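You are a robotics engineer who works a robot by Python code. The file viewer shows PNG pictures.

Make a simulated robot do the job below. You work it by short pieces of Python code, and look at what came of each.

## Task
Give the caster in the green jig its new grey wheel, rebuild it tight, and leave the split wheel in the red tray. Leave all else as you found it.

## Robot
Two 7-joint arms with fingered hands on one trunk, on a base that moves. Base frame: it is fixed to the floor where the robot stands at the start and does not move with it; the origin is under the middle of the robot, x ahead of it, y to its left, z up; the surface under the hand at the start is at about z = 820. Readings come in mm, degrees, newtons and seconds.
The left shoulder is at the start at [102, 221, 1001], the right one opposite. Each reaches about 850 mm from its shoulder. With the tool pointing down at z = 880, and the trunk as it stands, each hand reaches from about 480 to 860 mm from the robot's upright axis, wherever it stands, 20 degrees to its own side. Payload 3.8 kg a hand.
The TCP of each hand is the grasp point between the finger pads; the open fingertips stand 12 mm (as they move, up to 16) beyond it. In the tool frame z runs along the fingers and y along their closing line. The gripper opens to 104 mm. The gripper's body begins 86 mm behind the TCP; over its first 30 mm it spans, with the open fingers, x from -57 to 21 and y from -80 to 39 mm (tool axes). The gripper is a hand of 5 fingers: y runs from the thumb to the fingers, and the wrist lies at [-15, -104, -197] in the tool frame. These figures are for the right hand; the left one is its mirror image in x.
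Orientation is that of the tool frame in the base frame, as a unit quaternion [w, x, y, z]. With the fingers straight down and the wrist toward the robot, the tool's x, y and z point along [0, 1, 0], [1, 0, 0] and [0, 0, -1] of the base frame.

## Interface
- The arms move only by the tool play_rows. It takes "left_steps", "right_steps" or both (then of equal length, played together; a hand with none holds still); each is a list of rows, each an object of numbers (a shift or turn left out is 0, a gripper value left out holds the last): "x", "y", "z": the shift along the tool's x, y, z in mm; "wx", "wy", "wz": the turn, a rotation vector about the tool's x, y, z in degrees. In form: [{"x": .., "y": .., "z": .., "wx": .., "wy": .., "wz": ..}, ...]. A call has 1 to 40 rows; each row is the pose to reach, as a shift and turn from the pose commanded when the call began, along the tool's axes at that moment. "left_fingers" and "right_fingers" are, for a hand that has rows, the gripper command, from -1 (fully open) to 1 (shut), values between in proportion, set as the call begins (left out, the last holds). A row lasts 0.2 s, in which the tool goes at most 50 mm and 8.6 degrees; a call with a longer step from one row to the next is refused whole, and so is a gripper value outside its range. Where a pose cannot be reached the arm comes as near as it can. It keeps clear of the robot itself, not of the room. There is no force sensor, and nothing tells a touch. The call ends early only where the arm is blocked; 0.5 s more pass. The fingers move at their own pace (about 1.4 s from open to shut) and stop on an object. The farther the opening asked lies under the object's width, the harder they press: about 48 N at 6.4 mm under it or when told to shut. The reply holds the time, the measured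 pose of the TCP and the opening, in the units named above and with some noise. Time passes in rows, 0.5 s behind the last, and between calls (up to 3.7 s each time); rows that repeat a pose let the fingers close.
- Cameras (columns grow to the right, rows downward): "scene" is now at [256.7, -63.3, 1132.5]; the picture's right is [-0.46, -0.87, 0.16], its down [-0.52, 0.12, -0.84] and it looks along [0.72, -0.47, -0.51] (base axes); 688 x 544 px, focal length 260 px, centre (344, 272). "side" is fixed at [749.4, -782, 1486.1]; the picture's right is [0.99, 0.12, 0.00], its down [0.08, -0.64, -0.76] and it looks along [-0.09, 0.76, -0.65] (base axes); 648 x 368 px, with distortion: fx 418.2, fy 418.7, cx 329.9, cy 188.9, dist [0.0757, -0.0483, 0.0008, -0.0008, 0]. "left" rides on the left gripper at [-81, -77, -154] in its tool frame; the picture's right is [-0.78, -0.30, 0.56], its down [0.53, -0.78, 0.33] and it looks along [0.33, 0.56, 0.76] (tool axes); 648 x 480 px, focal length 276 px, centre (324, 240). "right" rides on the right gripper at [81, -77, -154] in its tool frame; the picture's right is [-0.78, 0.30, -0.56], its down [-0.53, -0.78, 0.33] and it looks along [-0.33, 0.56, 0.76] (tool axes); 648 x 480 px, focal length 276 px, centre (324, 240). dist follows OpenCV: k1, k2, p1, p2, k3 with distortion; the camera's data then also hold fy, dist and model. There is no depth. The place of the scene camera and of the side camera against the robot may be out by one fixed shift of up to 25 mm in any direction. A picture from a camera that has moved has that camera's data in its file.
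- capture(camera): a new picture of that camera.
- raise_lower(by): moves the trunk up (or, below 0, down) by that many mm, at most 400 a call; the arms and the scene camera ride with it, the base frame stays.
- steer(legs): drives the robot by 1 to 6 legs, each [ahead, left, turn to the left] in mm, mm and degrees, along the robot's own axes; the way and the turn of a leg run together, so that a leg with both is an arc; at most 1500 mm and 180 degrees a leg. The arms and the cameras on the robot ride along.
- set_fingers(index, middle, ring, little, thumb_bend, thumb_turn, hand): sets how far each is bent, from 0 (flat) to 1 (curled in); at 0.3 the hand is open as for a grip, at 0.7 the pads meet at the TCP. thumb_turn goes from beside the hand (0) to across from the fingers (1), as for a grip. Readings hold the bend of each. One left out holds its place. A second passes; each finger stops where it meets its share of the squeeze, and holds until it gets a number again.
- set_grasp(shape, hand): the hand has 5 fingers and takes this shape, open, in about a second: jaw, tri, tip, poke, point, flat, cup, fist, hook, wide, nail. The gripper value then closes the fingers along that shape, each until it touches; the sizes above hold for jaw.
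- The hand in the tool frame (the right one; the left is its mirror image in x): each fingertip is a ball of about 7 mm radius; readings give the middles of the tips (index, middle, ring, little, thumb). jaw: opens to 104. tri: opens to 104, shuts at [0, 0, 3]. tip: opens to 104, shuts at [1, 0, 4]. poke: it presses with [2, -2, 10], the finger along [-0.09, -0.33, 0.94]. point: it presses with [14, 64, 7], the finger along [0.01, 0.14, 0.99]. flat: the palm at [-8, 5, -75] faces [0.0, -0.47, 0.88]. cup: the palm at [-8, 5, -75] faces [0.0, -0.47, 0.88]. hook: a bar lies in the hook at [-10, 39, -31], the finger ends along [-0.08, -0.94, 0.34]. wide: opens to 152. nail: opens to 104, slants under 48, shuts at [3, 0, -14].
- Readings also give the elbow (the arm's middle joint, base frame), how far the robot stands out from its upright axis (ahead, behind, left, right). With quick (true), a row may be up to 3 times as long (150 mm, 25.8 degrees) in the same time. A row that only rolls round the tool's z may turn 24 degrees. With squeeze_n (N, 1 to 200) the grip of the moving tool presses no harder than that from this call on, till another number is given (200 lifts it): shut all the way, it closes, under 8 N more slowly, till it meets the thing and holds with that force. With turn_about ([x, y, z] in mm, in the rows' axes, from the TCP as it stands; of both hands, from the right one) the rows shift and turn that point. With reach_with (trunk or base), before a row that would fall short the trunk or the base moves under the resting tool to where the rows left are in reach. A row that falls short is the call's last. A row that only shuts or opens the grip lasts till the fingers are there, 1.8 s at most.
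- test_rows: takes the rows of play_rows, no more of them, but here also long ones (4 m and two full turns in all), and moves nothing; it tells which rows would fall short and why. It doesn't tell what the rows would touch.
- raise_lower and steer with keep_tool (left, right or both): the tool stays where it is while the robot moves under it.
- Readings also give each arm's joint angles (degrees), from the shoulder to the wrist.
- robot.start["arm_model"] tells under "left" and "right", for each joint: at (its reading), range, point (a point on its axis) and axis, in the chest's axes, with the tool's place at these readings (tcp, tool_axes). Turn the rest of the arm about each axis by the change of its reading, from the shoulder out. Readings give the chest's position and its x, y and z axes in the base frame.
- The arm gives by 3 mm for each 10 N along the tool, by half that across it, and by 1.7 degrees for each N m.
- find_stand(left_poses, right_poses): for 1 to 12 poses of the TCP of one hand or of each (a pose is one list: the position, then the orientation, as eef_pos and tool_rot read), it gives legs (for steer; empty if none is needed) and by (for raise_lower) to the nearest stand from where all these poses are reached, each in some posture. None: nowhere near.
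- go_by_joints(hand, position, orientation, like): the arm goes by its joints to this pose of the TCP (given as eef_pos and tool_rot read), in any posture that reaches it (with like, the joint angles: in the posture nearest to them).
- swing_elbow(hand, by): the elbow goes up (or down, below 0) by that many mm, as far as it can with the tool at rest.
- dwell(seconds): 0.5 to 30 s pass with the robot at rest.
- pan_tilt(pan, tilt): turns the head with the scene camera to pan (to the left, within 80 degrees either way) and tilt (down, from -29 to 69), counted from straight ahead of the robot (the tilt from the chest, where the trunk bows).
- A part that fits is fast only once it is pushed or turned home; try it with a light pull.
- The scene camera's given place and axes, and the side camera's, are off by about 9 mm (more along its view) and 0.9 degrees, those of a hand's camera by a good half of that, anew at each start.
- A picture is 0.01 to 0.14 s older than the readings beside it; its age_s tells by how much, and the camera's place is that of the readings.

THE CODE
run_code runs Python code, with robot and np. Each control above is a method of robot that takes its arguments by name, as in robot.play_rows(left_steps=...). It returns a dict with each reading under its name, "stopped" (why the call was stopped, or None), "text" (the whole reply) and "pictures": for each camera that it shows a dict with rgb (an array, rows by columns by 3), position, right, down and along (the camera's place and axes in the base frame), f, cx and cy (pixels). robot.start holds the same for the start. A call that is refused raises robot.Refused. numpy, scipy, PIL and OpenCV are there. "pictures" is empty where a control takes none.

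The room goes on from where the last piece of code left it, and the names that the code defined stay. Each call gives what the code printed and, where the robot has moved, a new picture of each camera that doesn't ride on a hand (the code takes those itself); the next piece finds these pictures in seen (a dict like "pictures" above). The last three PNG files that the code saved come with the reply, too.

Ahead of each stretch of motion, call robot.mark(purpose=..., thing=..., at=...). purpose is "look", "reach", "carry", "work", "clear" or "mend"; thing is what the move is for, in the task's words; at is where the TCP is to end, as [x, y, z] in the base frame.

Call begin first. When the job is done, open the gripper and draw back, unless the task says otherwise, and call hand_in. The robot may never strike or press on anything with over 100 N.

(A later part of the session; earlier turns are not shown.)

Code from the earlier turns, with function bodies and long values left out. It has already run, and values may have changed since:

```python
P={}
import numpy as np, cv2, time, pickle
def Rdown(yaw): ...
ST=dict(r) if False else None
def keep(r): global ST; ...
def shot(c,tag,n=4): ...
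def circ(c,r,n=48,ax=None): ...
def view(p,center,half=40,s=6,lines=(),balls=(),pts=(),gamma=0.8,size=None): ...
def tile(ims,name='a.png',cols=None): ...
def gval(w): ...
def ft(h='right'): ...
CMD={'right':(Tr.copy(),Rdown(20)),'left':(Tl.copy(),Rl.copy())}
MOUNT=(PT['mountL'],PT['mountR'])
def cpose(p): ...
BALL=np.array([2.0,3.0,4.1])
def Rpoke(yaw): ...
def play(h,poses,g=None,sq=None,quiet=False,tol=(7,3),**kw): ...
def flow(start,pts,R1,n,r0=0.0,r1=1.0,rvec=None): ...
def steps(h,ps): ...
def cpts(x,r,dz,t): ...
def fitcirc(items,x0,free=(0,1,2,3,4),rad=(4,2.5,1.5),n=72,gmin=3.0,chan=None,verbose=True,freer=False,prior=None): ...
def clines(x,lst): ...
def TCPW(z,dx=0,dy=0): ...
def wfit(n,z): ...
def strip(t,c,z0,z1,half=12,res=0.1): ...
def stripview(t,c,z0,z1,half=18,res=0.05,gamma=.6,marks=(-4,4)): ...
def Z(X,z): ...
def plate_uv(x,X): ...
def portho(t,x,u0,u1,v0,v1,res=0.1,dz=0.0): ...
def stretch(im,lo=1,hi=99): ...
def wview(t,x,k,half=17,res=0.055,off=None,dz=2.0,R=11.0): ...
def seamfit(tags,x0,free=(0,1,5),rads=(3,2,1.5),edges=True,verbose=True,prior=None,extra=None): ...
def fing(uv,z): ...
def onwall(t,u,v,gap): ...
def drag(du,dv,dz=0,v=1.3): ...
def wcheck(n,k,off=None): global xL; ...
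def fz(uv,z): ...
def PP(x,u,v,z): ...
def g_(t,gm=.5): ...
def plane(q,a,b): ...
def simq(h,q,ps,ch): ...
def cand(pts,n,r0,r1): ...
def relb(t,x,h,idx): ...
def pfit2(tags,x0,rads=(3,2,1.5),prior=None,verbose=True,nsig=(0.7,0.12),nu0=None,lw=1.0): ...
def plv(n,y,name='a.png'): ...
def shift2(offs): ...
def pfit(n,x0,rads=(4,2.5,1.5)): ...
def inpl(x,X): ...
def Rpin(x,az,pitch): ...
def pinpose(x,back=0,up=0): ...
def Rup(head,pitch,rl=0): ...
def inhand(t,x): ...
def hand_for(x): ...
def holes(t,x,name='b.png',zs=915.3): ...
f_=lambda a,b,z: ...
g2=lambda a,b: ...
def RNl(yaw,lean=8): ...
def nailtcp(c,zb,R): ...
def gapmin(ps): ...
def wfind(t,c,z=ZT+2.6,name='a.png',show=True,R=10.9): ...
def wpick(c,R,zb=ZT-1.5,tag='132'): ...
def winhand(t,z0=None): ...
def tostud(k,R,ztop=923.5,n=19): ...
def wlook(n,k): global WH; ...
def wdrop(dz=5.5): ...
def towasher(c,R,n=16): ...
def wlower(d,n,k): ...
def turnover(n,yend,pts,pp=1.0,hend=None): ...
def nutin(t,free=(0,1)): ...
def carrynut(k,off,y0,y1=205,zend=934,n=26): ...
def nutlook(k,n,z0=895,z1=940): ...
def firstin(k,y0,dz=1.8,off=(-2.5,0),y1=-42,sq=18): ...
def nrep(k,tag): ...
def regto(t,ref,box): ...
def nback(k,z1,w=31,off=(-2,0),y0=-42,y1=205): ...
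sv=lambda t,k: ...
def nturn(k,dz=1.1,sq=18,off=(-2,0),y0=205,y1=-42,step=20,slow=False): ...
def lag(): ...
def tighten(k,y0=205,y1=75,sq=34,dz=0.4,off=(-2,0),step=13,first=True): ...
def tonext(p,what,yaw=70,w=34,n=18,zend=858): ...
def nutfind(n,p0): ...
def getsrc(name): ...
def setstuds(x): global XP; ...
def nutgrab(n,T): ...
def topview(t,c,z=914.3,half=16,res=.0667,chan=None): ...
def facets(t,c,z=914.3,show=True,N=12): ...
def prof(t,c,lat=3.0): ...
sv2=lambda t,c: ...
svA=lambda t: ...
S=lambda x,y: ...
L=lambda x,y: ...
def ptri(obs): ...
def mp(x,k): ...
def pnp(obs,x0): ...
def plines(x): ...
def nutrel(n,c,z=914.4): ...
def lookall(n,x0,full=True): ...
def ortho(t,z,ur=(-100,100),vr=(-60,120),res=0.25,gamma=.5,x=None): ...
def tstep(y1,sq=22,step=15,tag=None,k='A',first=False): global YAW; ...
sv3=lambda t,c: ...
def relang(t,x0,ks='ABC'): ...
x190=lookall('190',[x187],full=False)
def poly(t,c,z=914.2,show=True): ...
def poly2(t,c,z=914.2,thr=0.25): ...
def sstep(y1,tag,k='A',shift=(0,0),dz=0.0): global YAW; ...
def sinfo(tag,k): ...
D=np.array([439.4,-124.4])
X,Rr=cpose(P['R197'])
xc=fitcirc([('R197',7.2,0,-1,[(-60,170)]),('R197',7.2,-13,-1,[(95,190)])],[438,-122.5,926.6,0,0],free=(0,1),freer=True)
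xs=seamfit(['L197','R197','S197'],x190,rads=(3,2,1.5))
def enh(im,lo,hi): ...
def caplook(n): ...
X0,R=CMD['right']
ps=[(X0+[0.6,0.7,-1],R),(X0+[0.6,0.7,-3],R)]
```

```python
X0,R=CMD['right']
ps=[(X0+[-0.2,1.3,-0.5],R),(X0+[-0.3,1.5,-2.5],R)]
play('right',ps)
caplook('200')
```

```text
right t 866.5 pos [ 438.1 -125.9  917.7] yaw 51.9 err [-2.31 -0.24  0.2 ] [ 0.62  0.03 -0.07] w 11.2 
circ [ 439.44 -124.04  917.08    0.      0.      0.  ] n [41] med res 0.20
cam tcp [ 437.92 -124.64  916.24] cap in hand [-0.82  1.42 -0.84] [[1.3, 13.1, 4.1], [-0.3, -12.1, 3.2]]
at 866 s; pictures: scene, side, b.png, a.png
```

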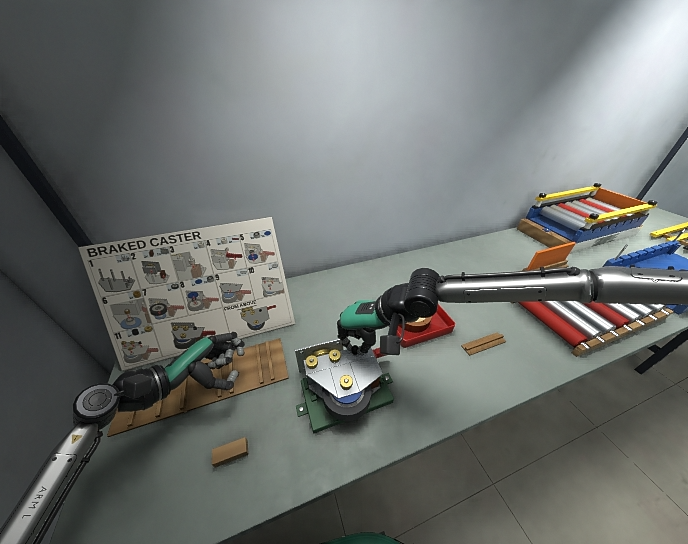

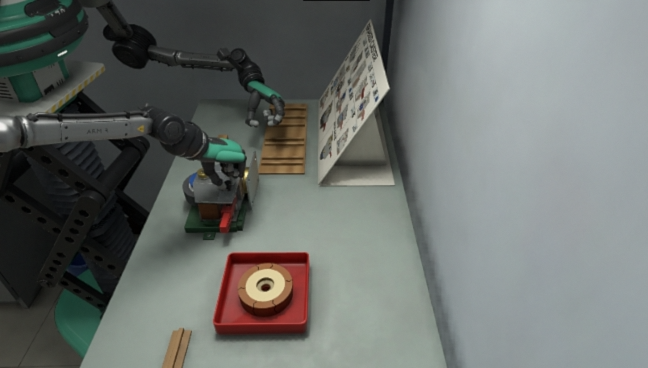

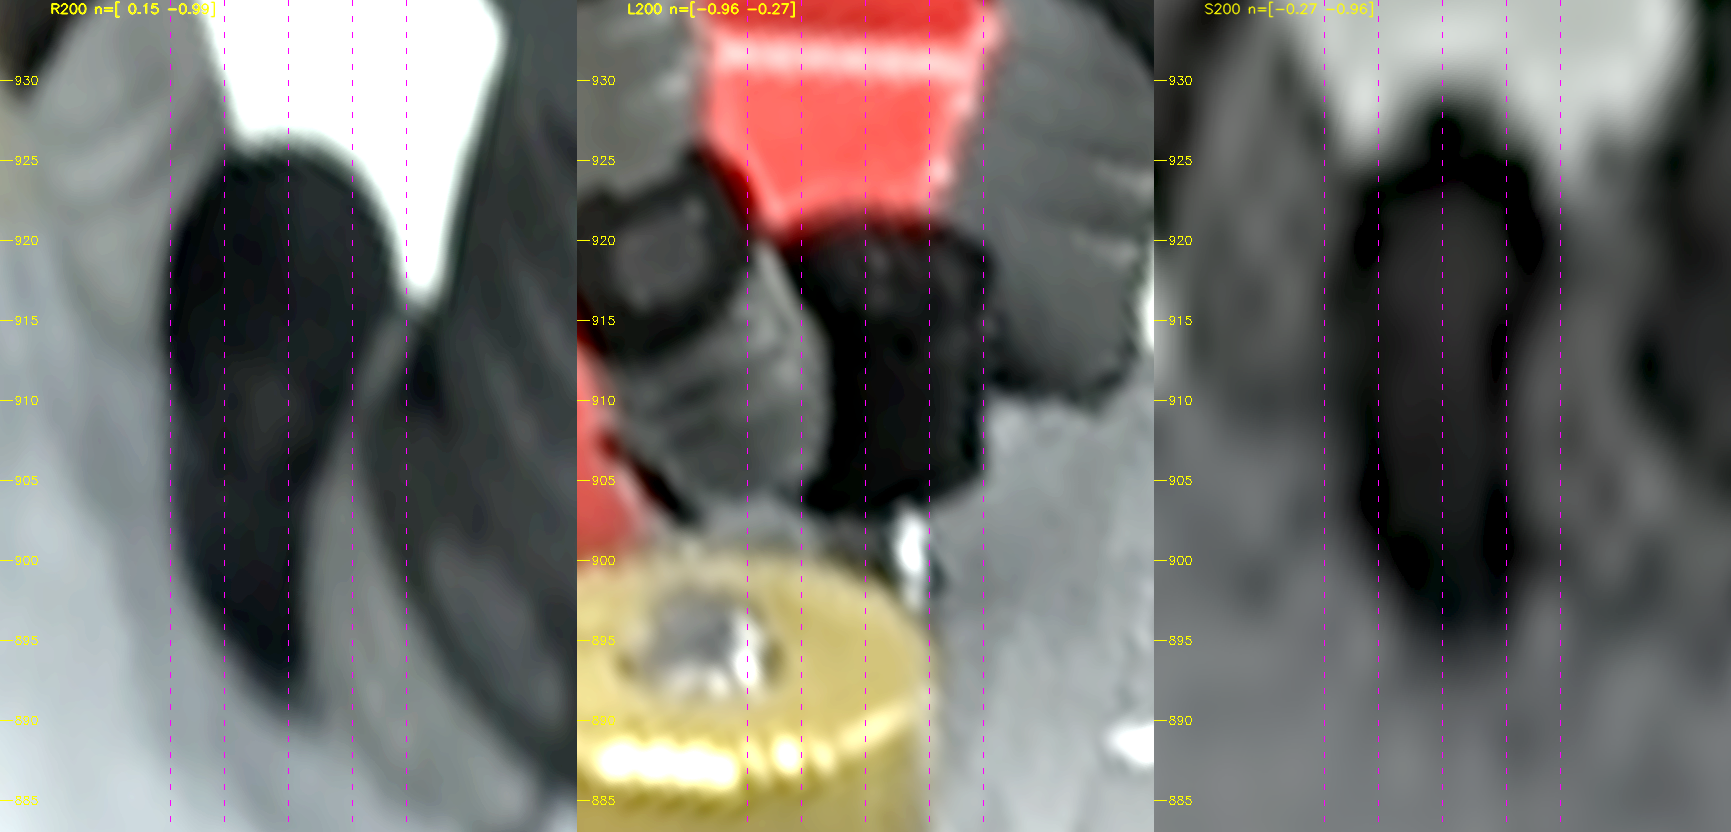

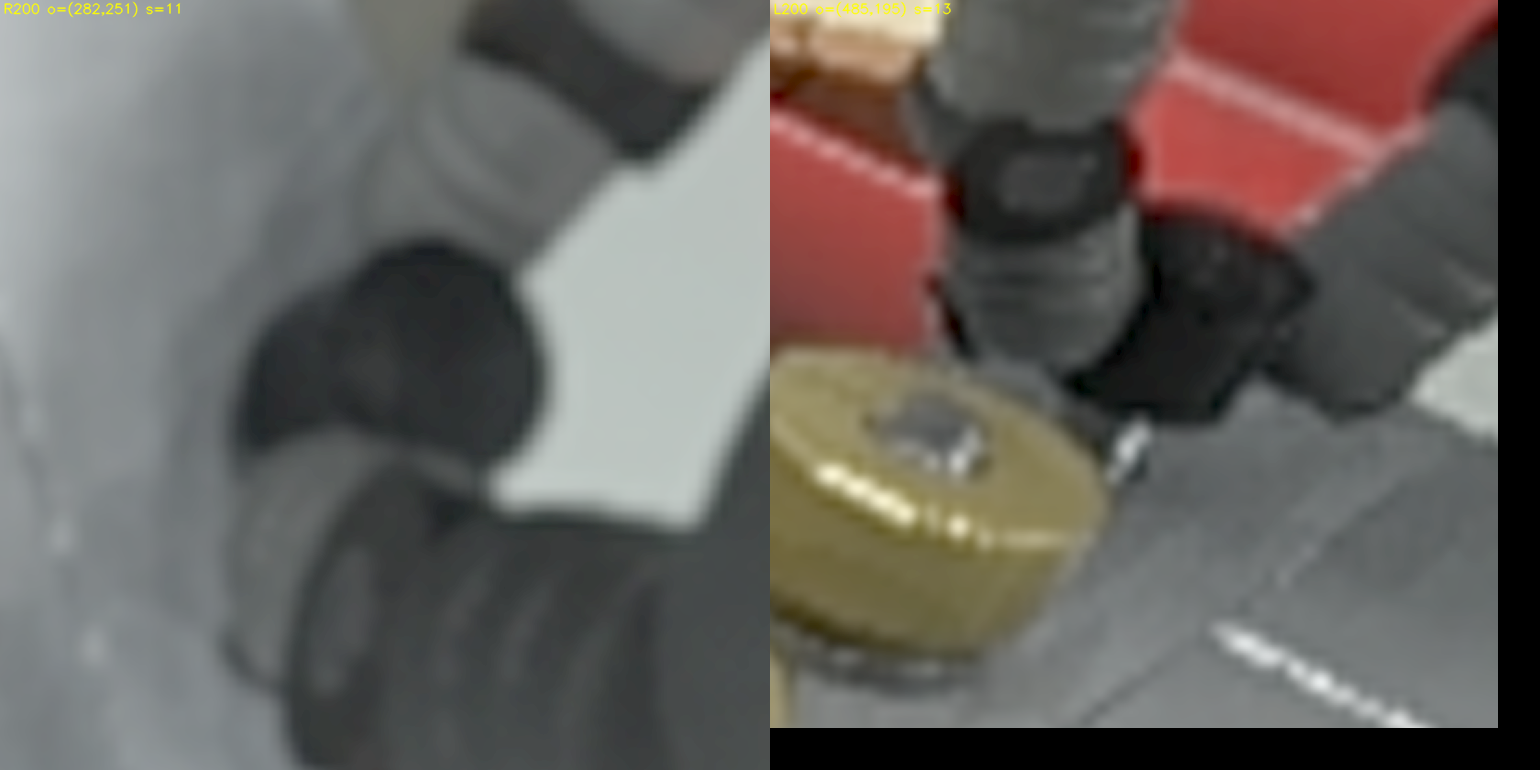

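```python
X0,R=CMD['right']
ps=[(X0+[0,-0.1,-2.5],R),(X0+[0,-0.2,-5],R),(X0+[0,-0.2,-7],R)]
play('right',ps)
caplook('201')
```

```text
right t 867.4 pos [ 438.1 -124.5  910.8] yaw 52.1 err [-2.31  1.36  0.3 ] [0.62 0.03 0.08] w 10.0 
circ [ 440.19 -123.82  910.73    0.      0.      0.  ] n [40] med res 0.11
cam tcp [ 439.88 -125.3   909.88] cap in hand [ 0.66  1.36 -0.83] [[1.6, 12.5, 3.4], [-0.8, -12.8, 3.2]]
at 867 s; pictures: scene, side, b.png, a.png
```

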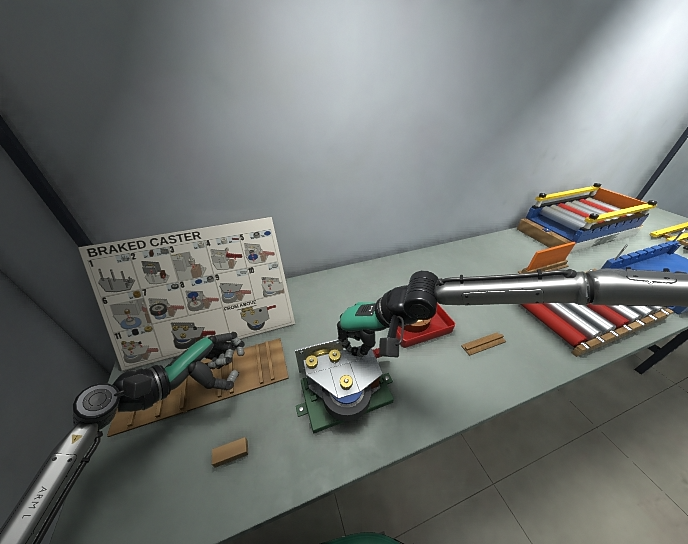

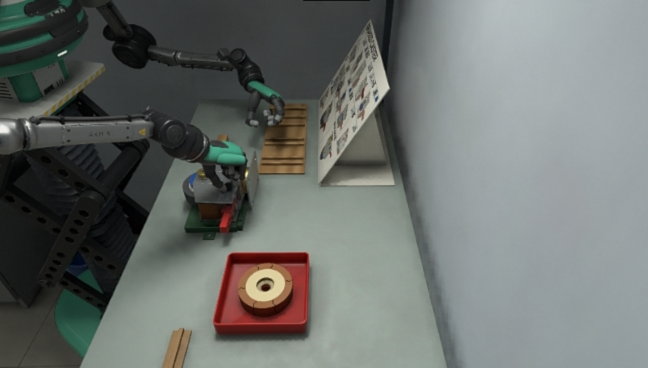

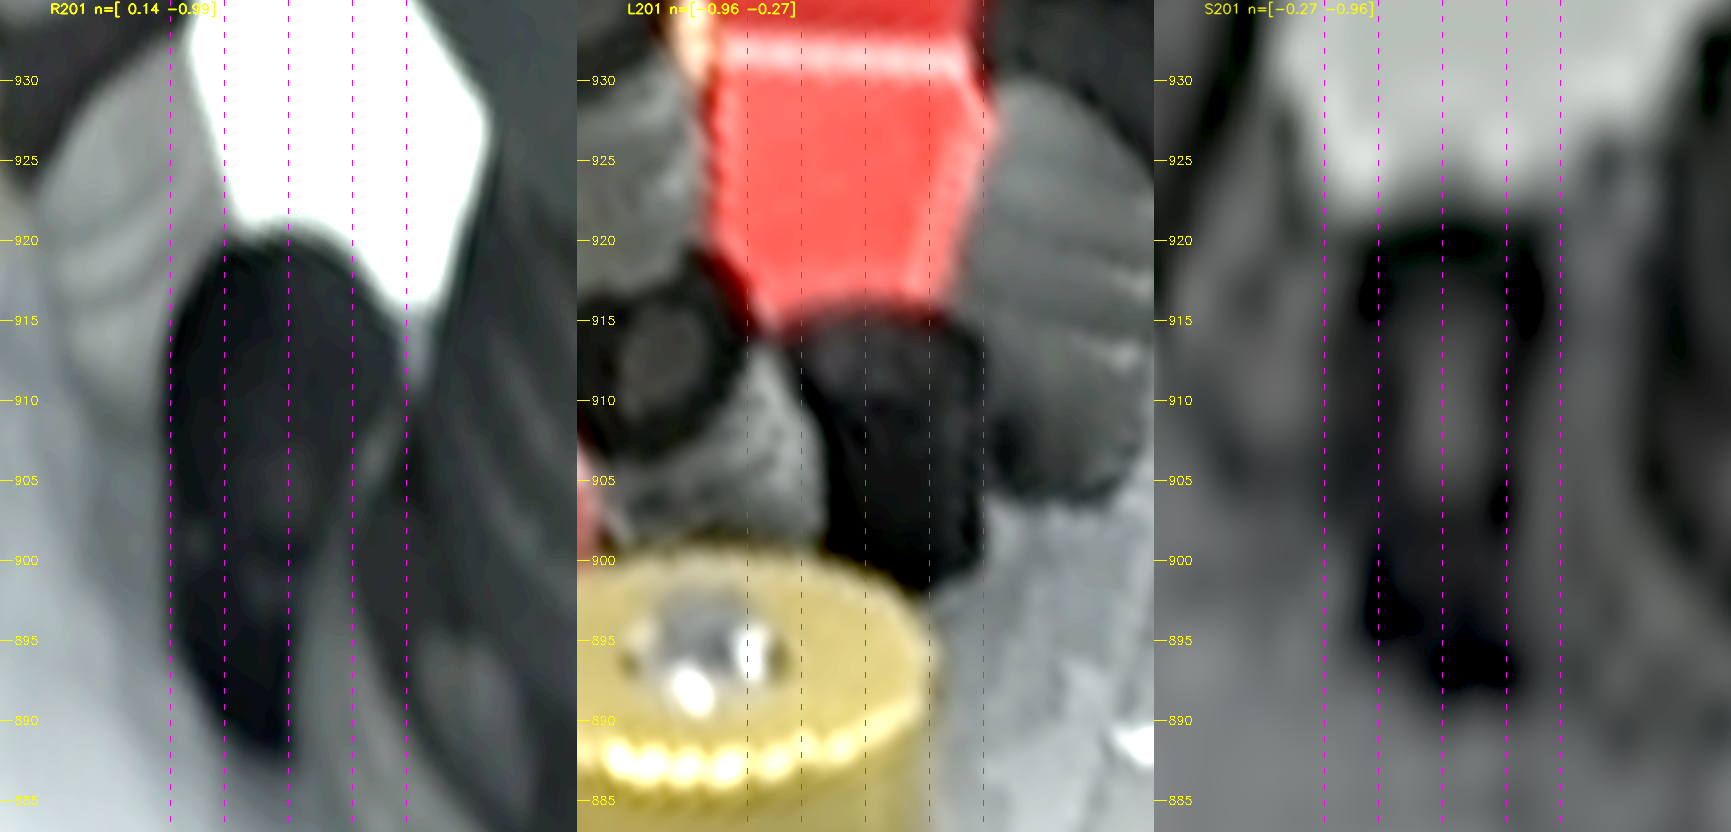

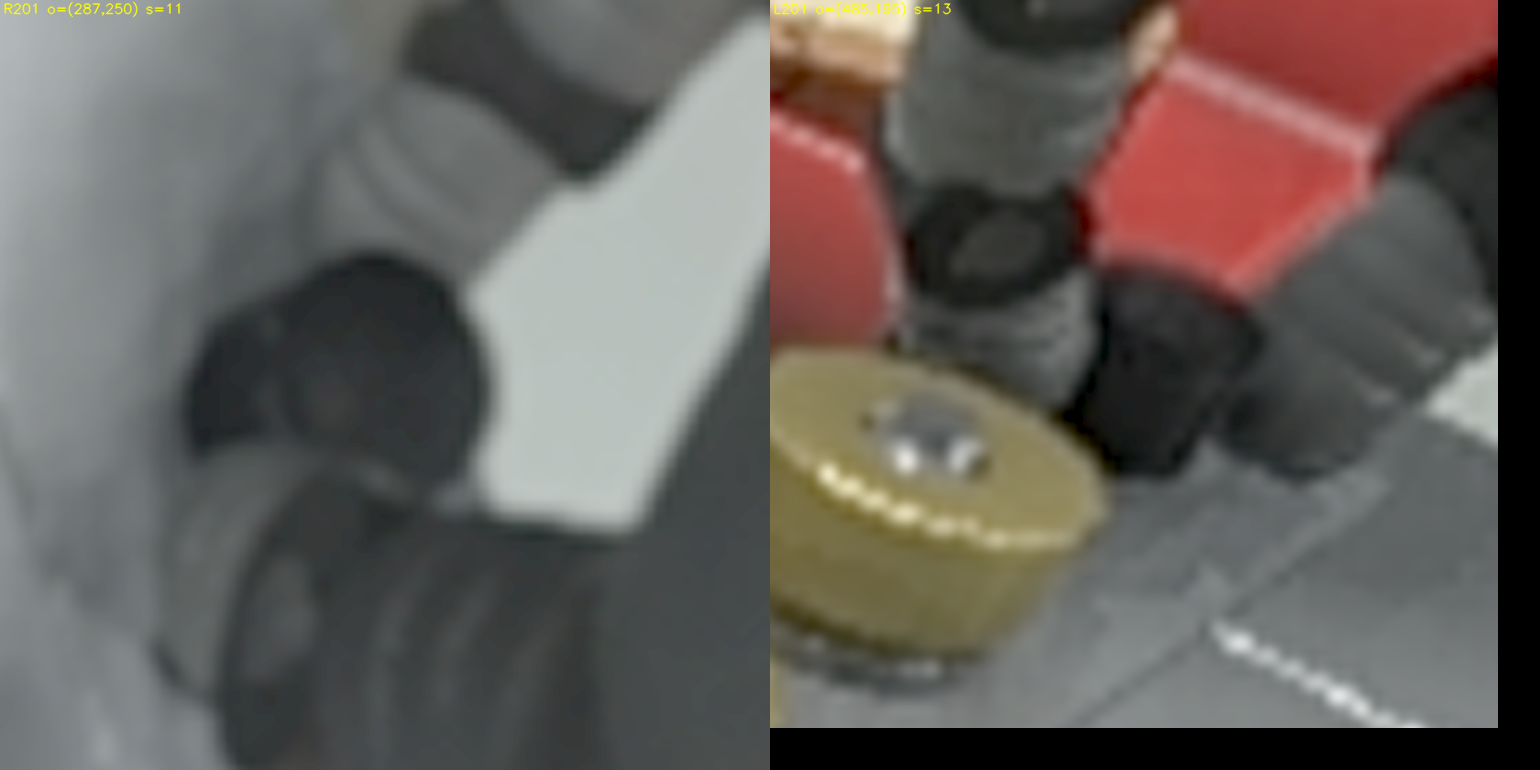

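```python
X0,R=CMD['right']
Rk=Rpoke(52)
capT=np.array([439.7,-124.5,912.6])
Ecam=np.array([-0.5,0.2,-0.6])   # camera-based TCP minus command, lately
hov=capT+[0,0,7+17]-Rk@BALL-Ecam
print(hov,X0)
robot.mark(purpose='work',thing='the black cap (press it home)',at=(capT+[0,0,5.5]-Rk@BALL).tolist())
ps=[(X0,R),(X0+[0,0,1.5],R),(X0+[0,0,9],R)]
ps+=flow(ps[-1],[(X0[0]-0.5,X0[1]-0.5,931),hov],Rk,3)
print(steps('right',ps))
play('right',ps,g=gval(26))
r=keep(robot.set_grasp(shape='poke',hand='right'));ft()
a=shot('right','R202',6);b=shot('left','L202',6);s=shot('scene','S202',6)
X,Rr=cpose(a);ball_=X+Rr@np.array(ST['right_fingertips'][0]);print('ball',ball_)
mk=(-7.4,0,7.4)
tile([enh(stripview(t+'202',D,888,945,res=.07,marks=mk),10,170) for t in 'RLS'],'b.png')
tile([view(a,[D[0],D[1],915],45,8,gamma=.5),view(b,[D[0],D[1],915],36,10,gamma=.6)],'a.png')
```

```text
[ 439.44 -128.92  940.59] [ 440.41 -125.86  910.5 ]
(np.float64(12.1), np.float64(5.0))
right t 869.8 pos [ 437.4 -128.7  940.6] yaw 52.9 err [-2.04  0.22  0.01] [ 0.22 -0.09  0.23] w 25.0 
right tips [[1.6, 3.8, 3.8], [-9.7, -3.7, -44.2], [-24.9, -7.1, -49.0], [-38.4, -8.5, -55.6], [9.9, 1.2, -38.9]] bend [0.7, 0.91, 0.91, 0.92, 1.0, 0.95] q [83.1, 65.7, -109.1, 115.6, 70.5, -18.4, 4.6]
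ball [ 441.04 -123.66  936.49]
at 871 s; pictures: scene, side, b.png, a.png
```

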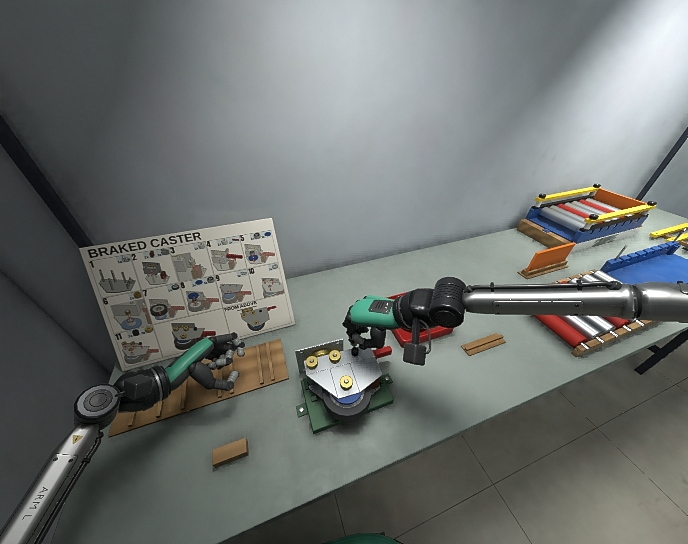

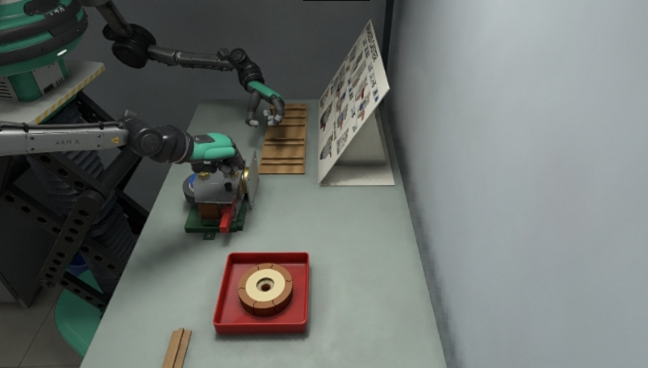

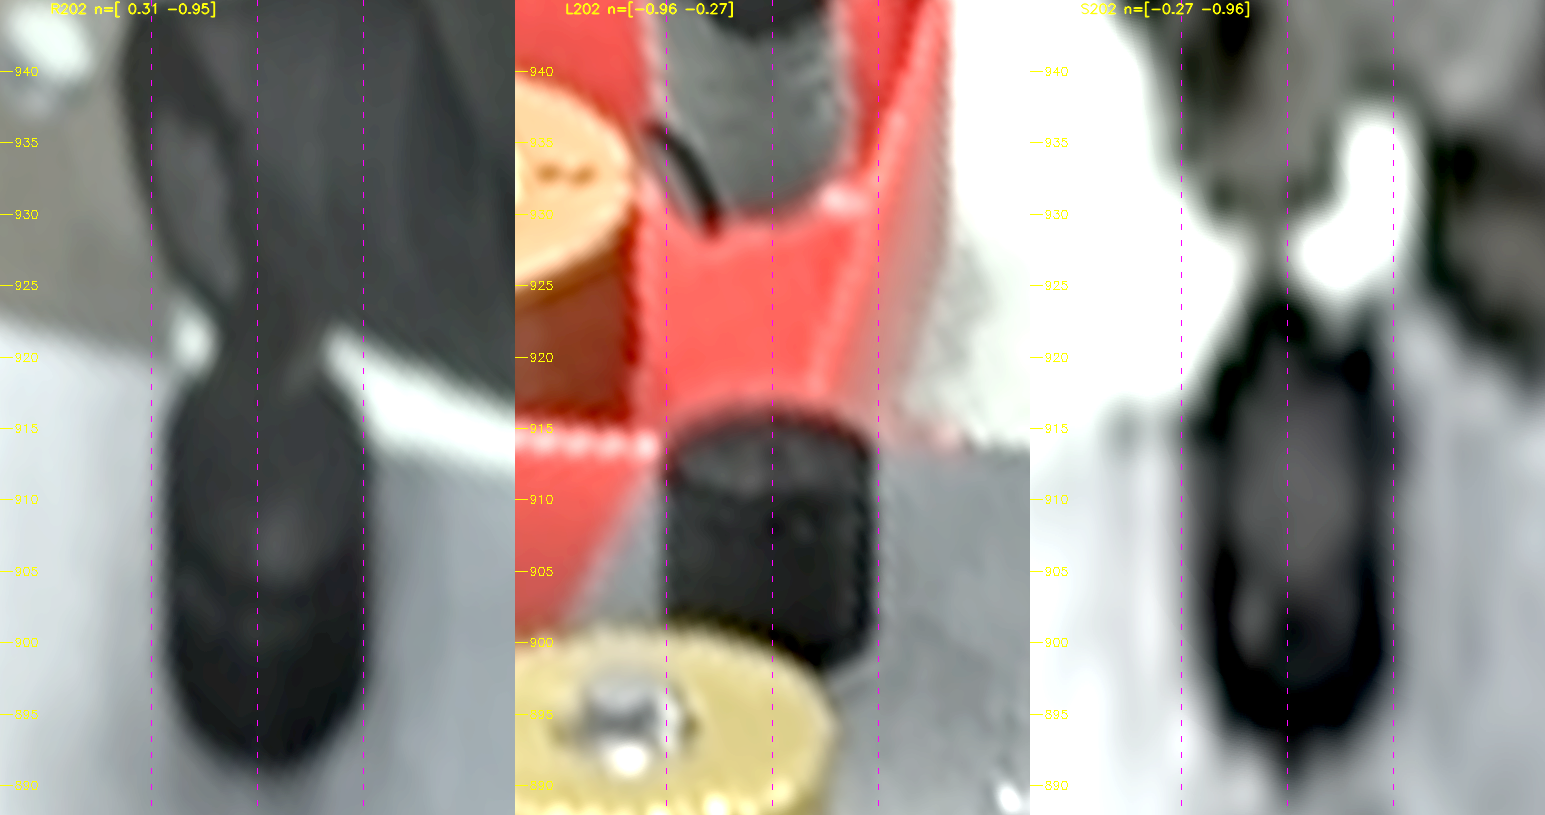

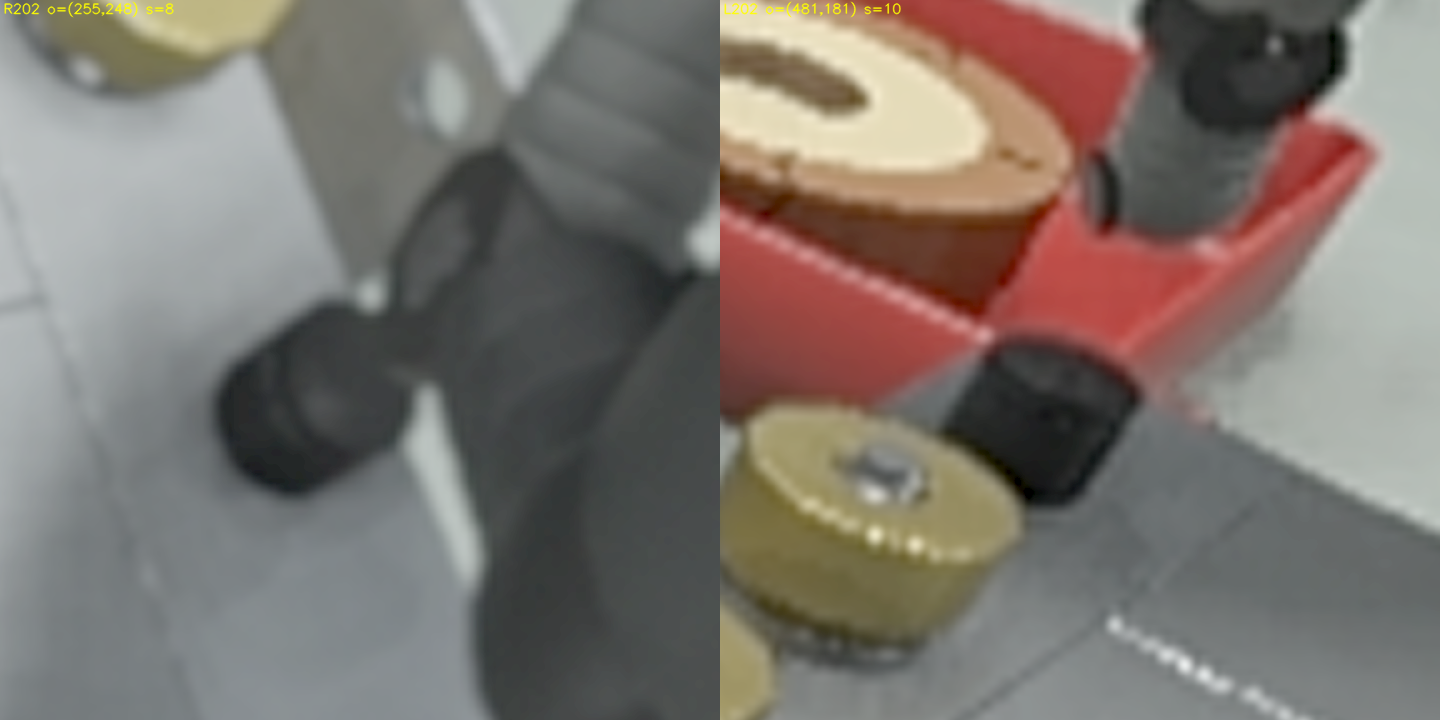

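```python
X0,R=CMD['right']
Xp=X0+[-1.4,-1.5,0]
ps=[(X0+[-1,-1.1,-7],R),(Xp+[0,0,-13],R),(Xp+[0,0,-16.5],R),(Xp+[0,0,-19],R),(Xp+[0,0,-21],R)]
play('right',ps,sq=200,tol=(12,3));ft()
def capst(n):
    a=shot('right','R'+n,6);b=shot('left','L'+n,8);s=shot('scene','S'+n,6)
    X,Rr=cpose(a);print('cam tcp',X,'ball',X+Rr@np.array(ST['right_fingertips'][0]))
    mk=(-7.4,0,7.4)
    tile([enh(stripview(t,D,890,935,res=.06,marks=mk),10,170) for t in ['L202','L'+n,'S'+n]],'b.png')
    tile([view(a,[D[0],D[1],910],45,8,gamma=.5),view(b,[D[0],D[1],910],36,10,gamma=.6)],'a.png')
capst('203')
```

```text
right t 872.8 pos [ 436.4 -128.9  922.9] yaw 52.8 err [-1.64  1.52  3.31] [ 0.45 -0.17  0.2 ] w 0.0 
right tips [[1.5, 0.1, 2.6], [-8.8, -4.0, -46.6], [-25.4, -7.2, -54.5], [-37.2, -8.7, -62.4], [5.5, -2.7, -41.5]] bend [0.71, 0.93, 0.95, 0.96, 1.0, 1.0] q [80.4, 65.0, -109.1, 114.2, 67.9, -16.1, 5.5]
cam tcp [ 436.76 -128.76  922.08] ball [ 435.97 -127.31  919.57]
at 873 s; pictures: scene, side, b.png, a.png
```

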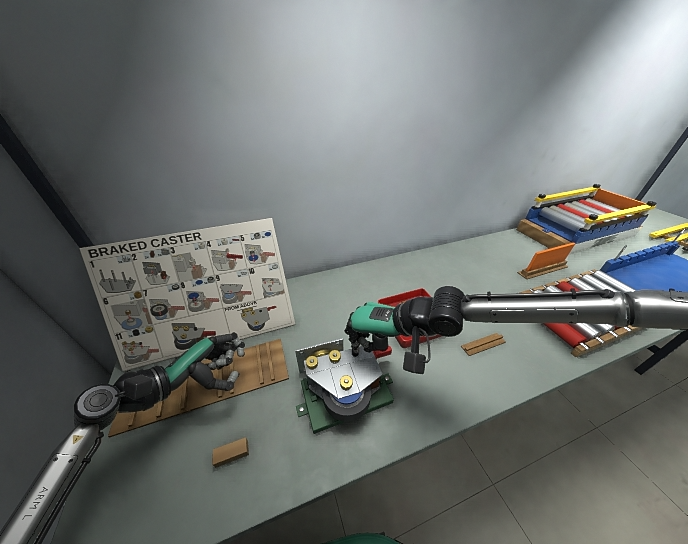

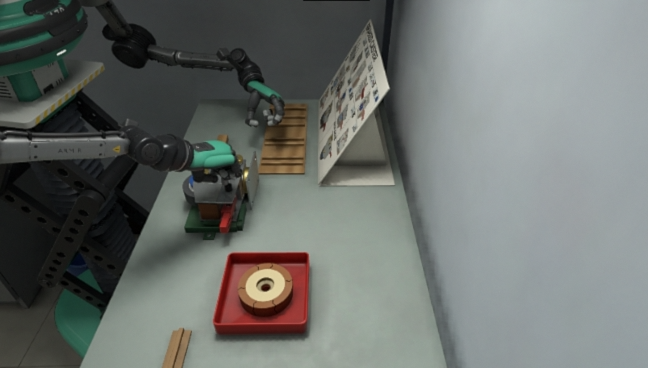

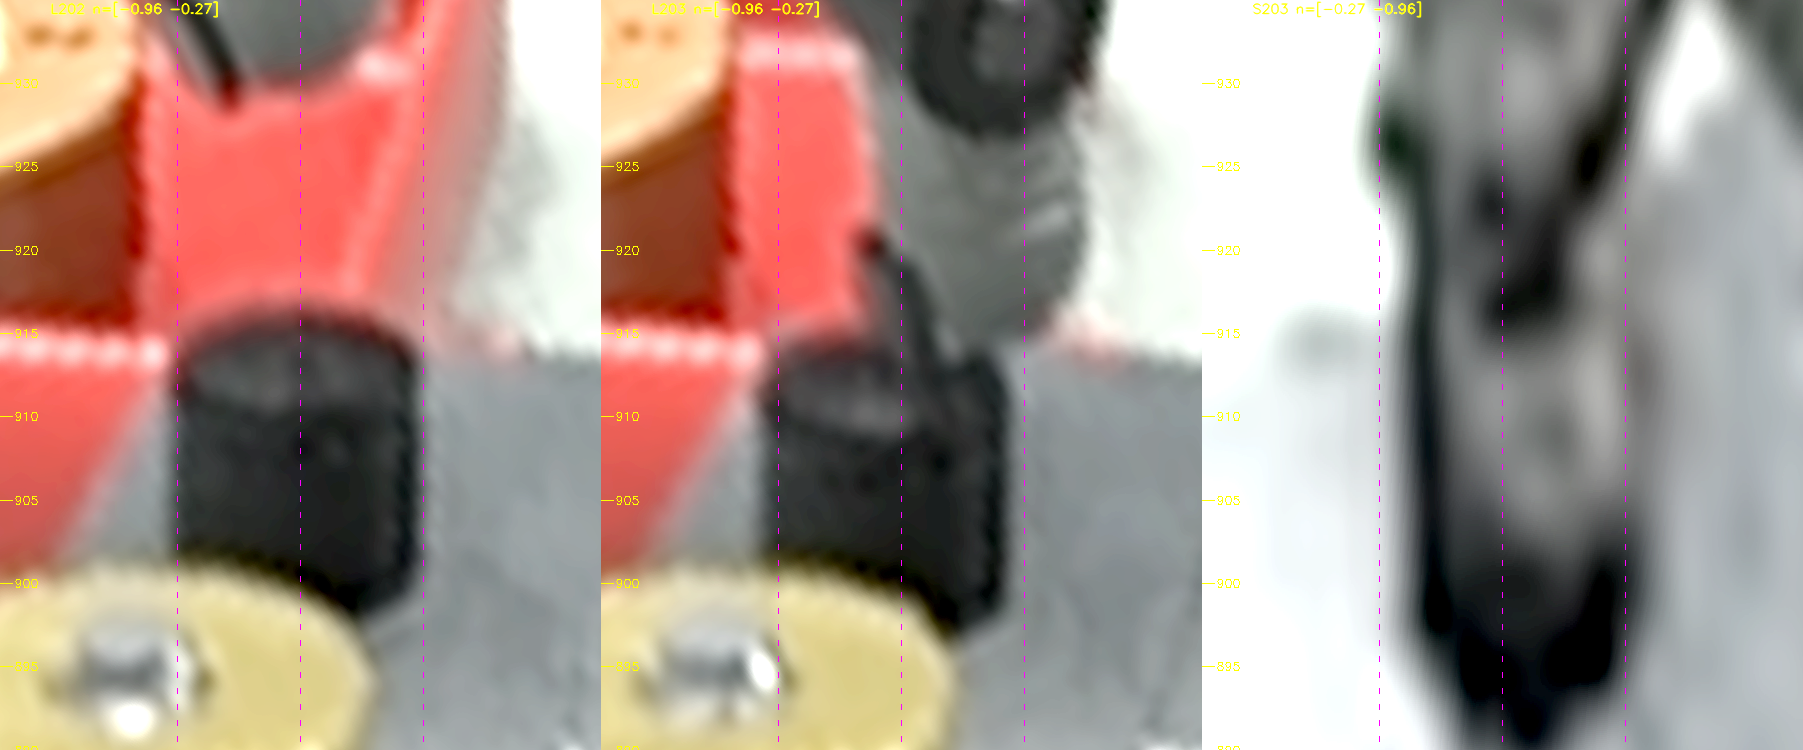

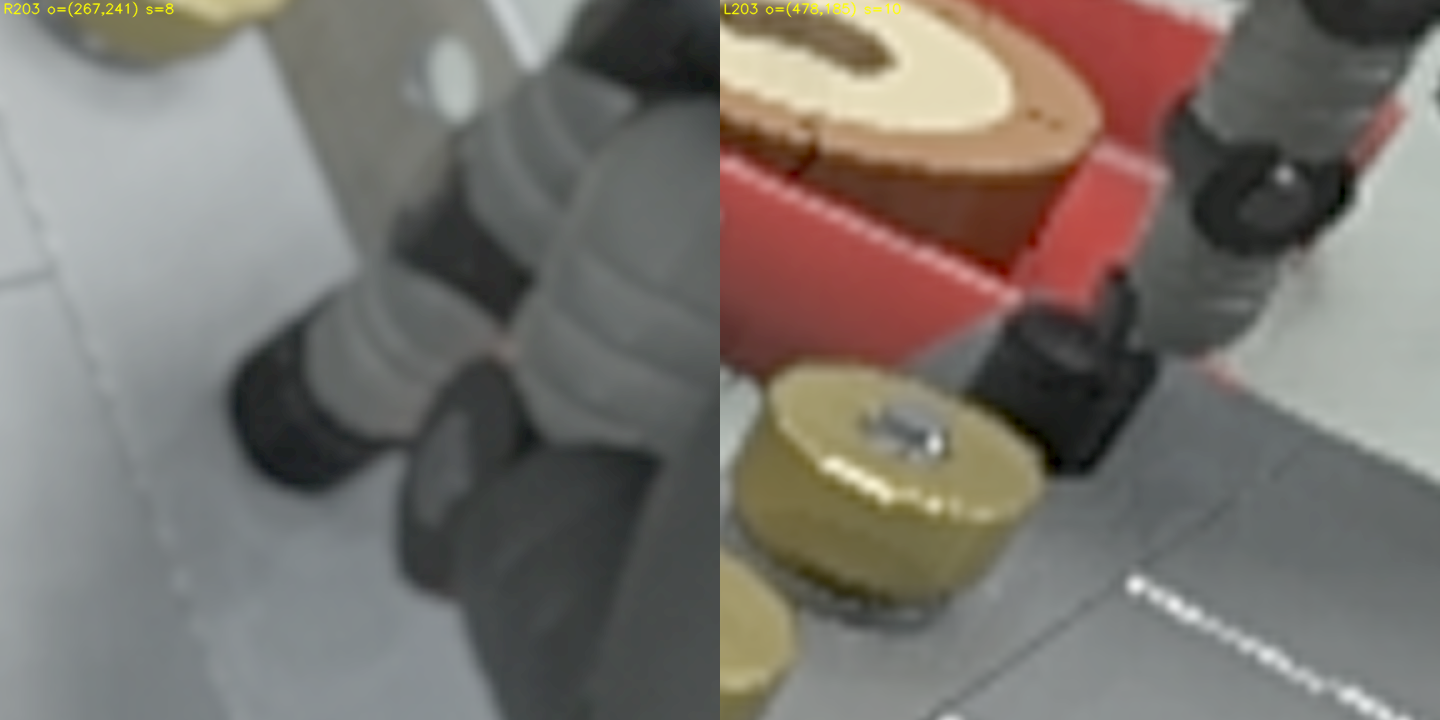

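```python
X0,R=CMD['right']
ps=[(X0+[0.2,0.3,-2],R),(X0+[0.4,0.6,-4],R)]
play('right',ps,tol=(12,3));ft()
capst('204')
mk=(-7.4,0,7.4)
tile([enh(stripview(t,D,890,925,res=.06,marks=mk),10,170) for t in ['L202','L203','L204']],'b.png')
```

```text
right t 873.7 pos [ 438.  -128.1  922.4] yaw 52.8 err [-0.44  1.72  6.81] [ 0.7  -0.49  0.08] w 0.0 
right tips [[3.4, -1.6, 1.3], [-8.8, -4.0, -46.6], [-25.4, -7.2, -54.5], [-37.2, -8.7, -62.4], [5.5, -2.7, -41.5]] bend [0.72, 0.93, 0.95, 0.96, 1.0, 1.0] q [80.1, 64.6, -108.9, 113.7, 67.7, -15.8, 5.7]
cam tcp [ 437.5  -126.68  922.7 ] ball [ 434.03 -125.59  921.09]
at 874 s; pictures: scene, side, a.png, b.png
```

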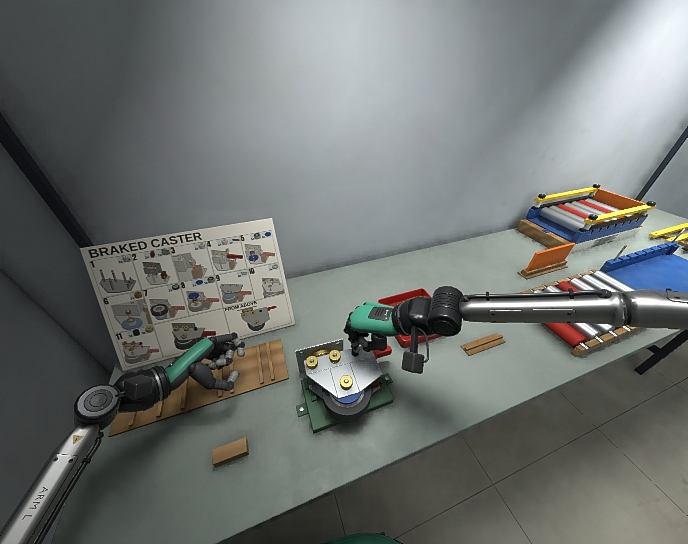

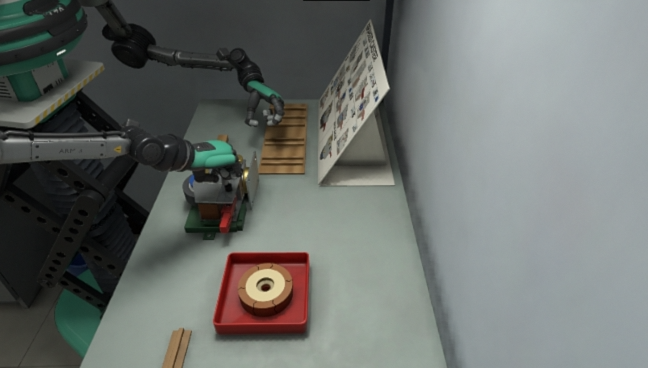

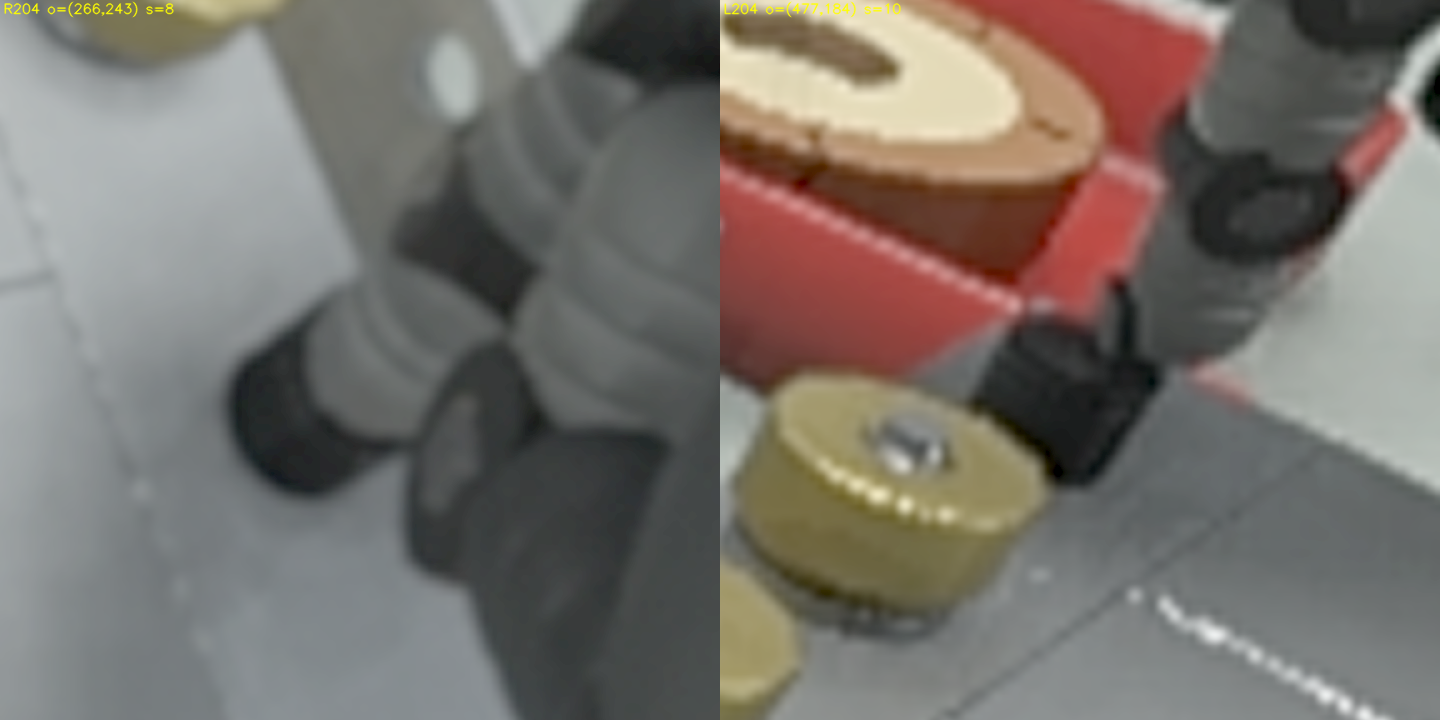

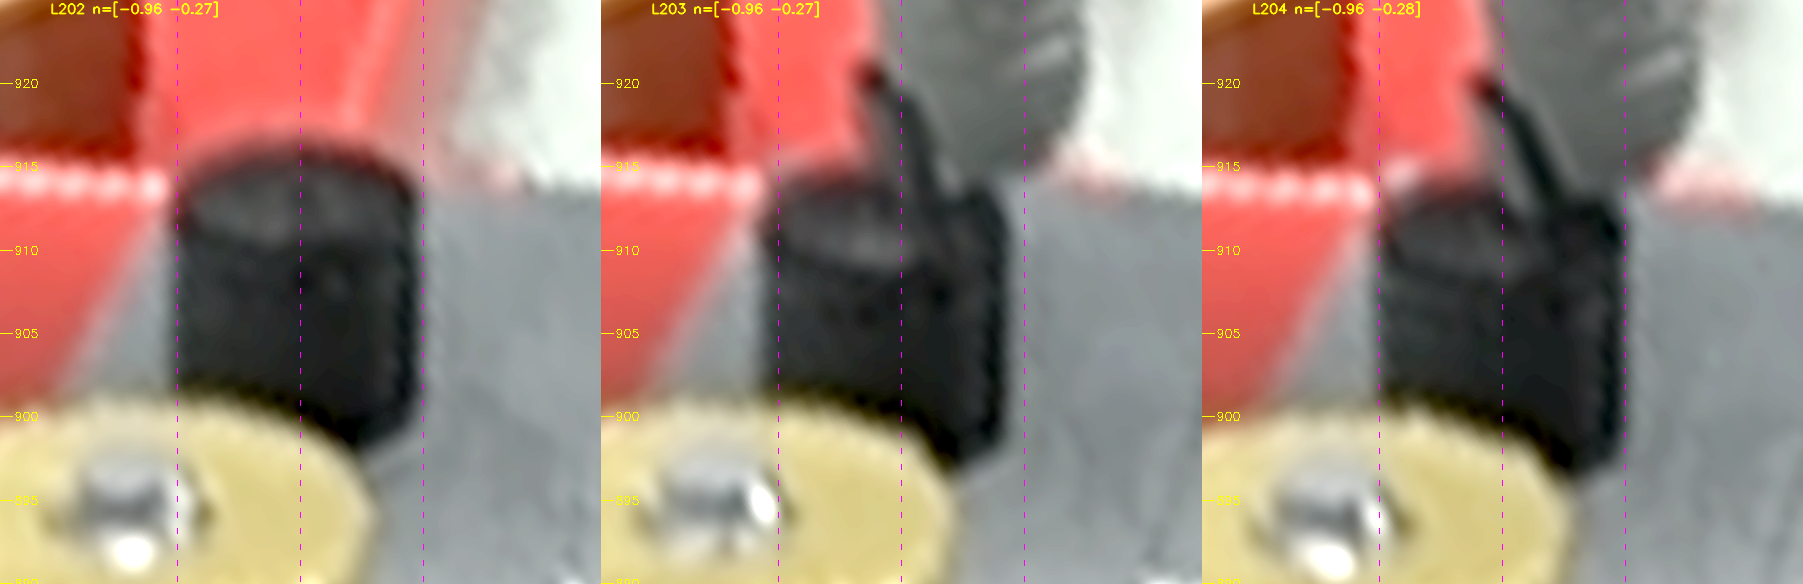

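```python
print(MOUNT)
X0,R=CMD['right']
Rg=Rdown(52)
hov=np.array([439.6,-125.6,950.])
robot.mark(purpose='work',thing='the black cap (light pull to check it)',at=[439.6,-125.6,912.5])
ps=[(X0+[0,0,6],R),(X0+[0,0,14],R)]
ps+=flow(ps[-1],[(X0[0]+0.5,X0[1]+2,941),hov],Rg,2)
print(steps('right',ps))
play('right',ps,tol=(12,3))
a=shot('right','R205',8);b=shot('left','L205',8);s=shot('scene','S205',6)
tile([view(a,[437,-110,905],60,6,gamma=.5),view(b,[437,-110,905],45,8,gamma=.6)],'a.png')
tile([enh(stripview(t,D,886,925,res=.06,marks=mk),10,170) for t in ['R202','R205','L205']],'b.png')
```

```text
(array([461.64,   4.56, 913.41]), array([ 476.82, -103.7 ,  913.38]))
(np.float64(10.4), np.float64(6.0))
right t 875.0 pos [ 438.3 -124.8  948.5] yaw 52.1 err [-1.3  0.8 -1.5] [0.25 0.03 0.08] w 0.0
at 875 s; pictures: scene, side, a.png, b.png
```

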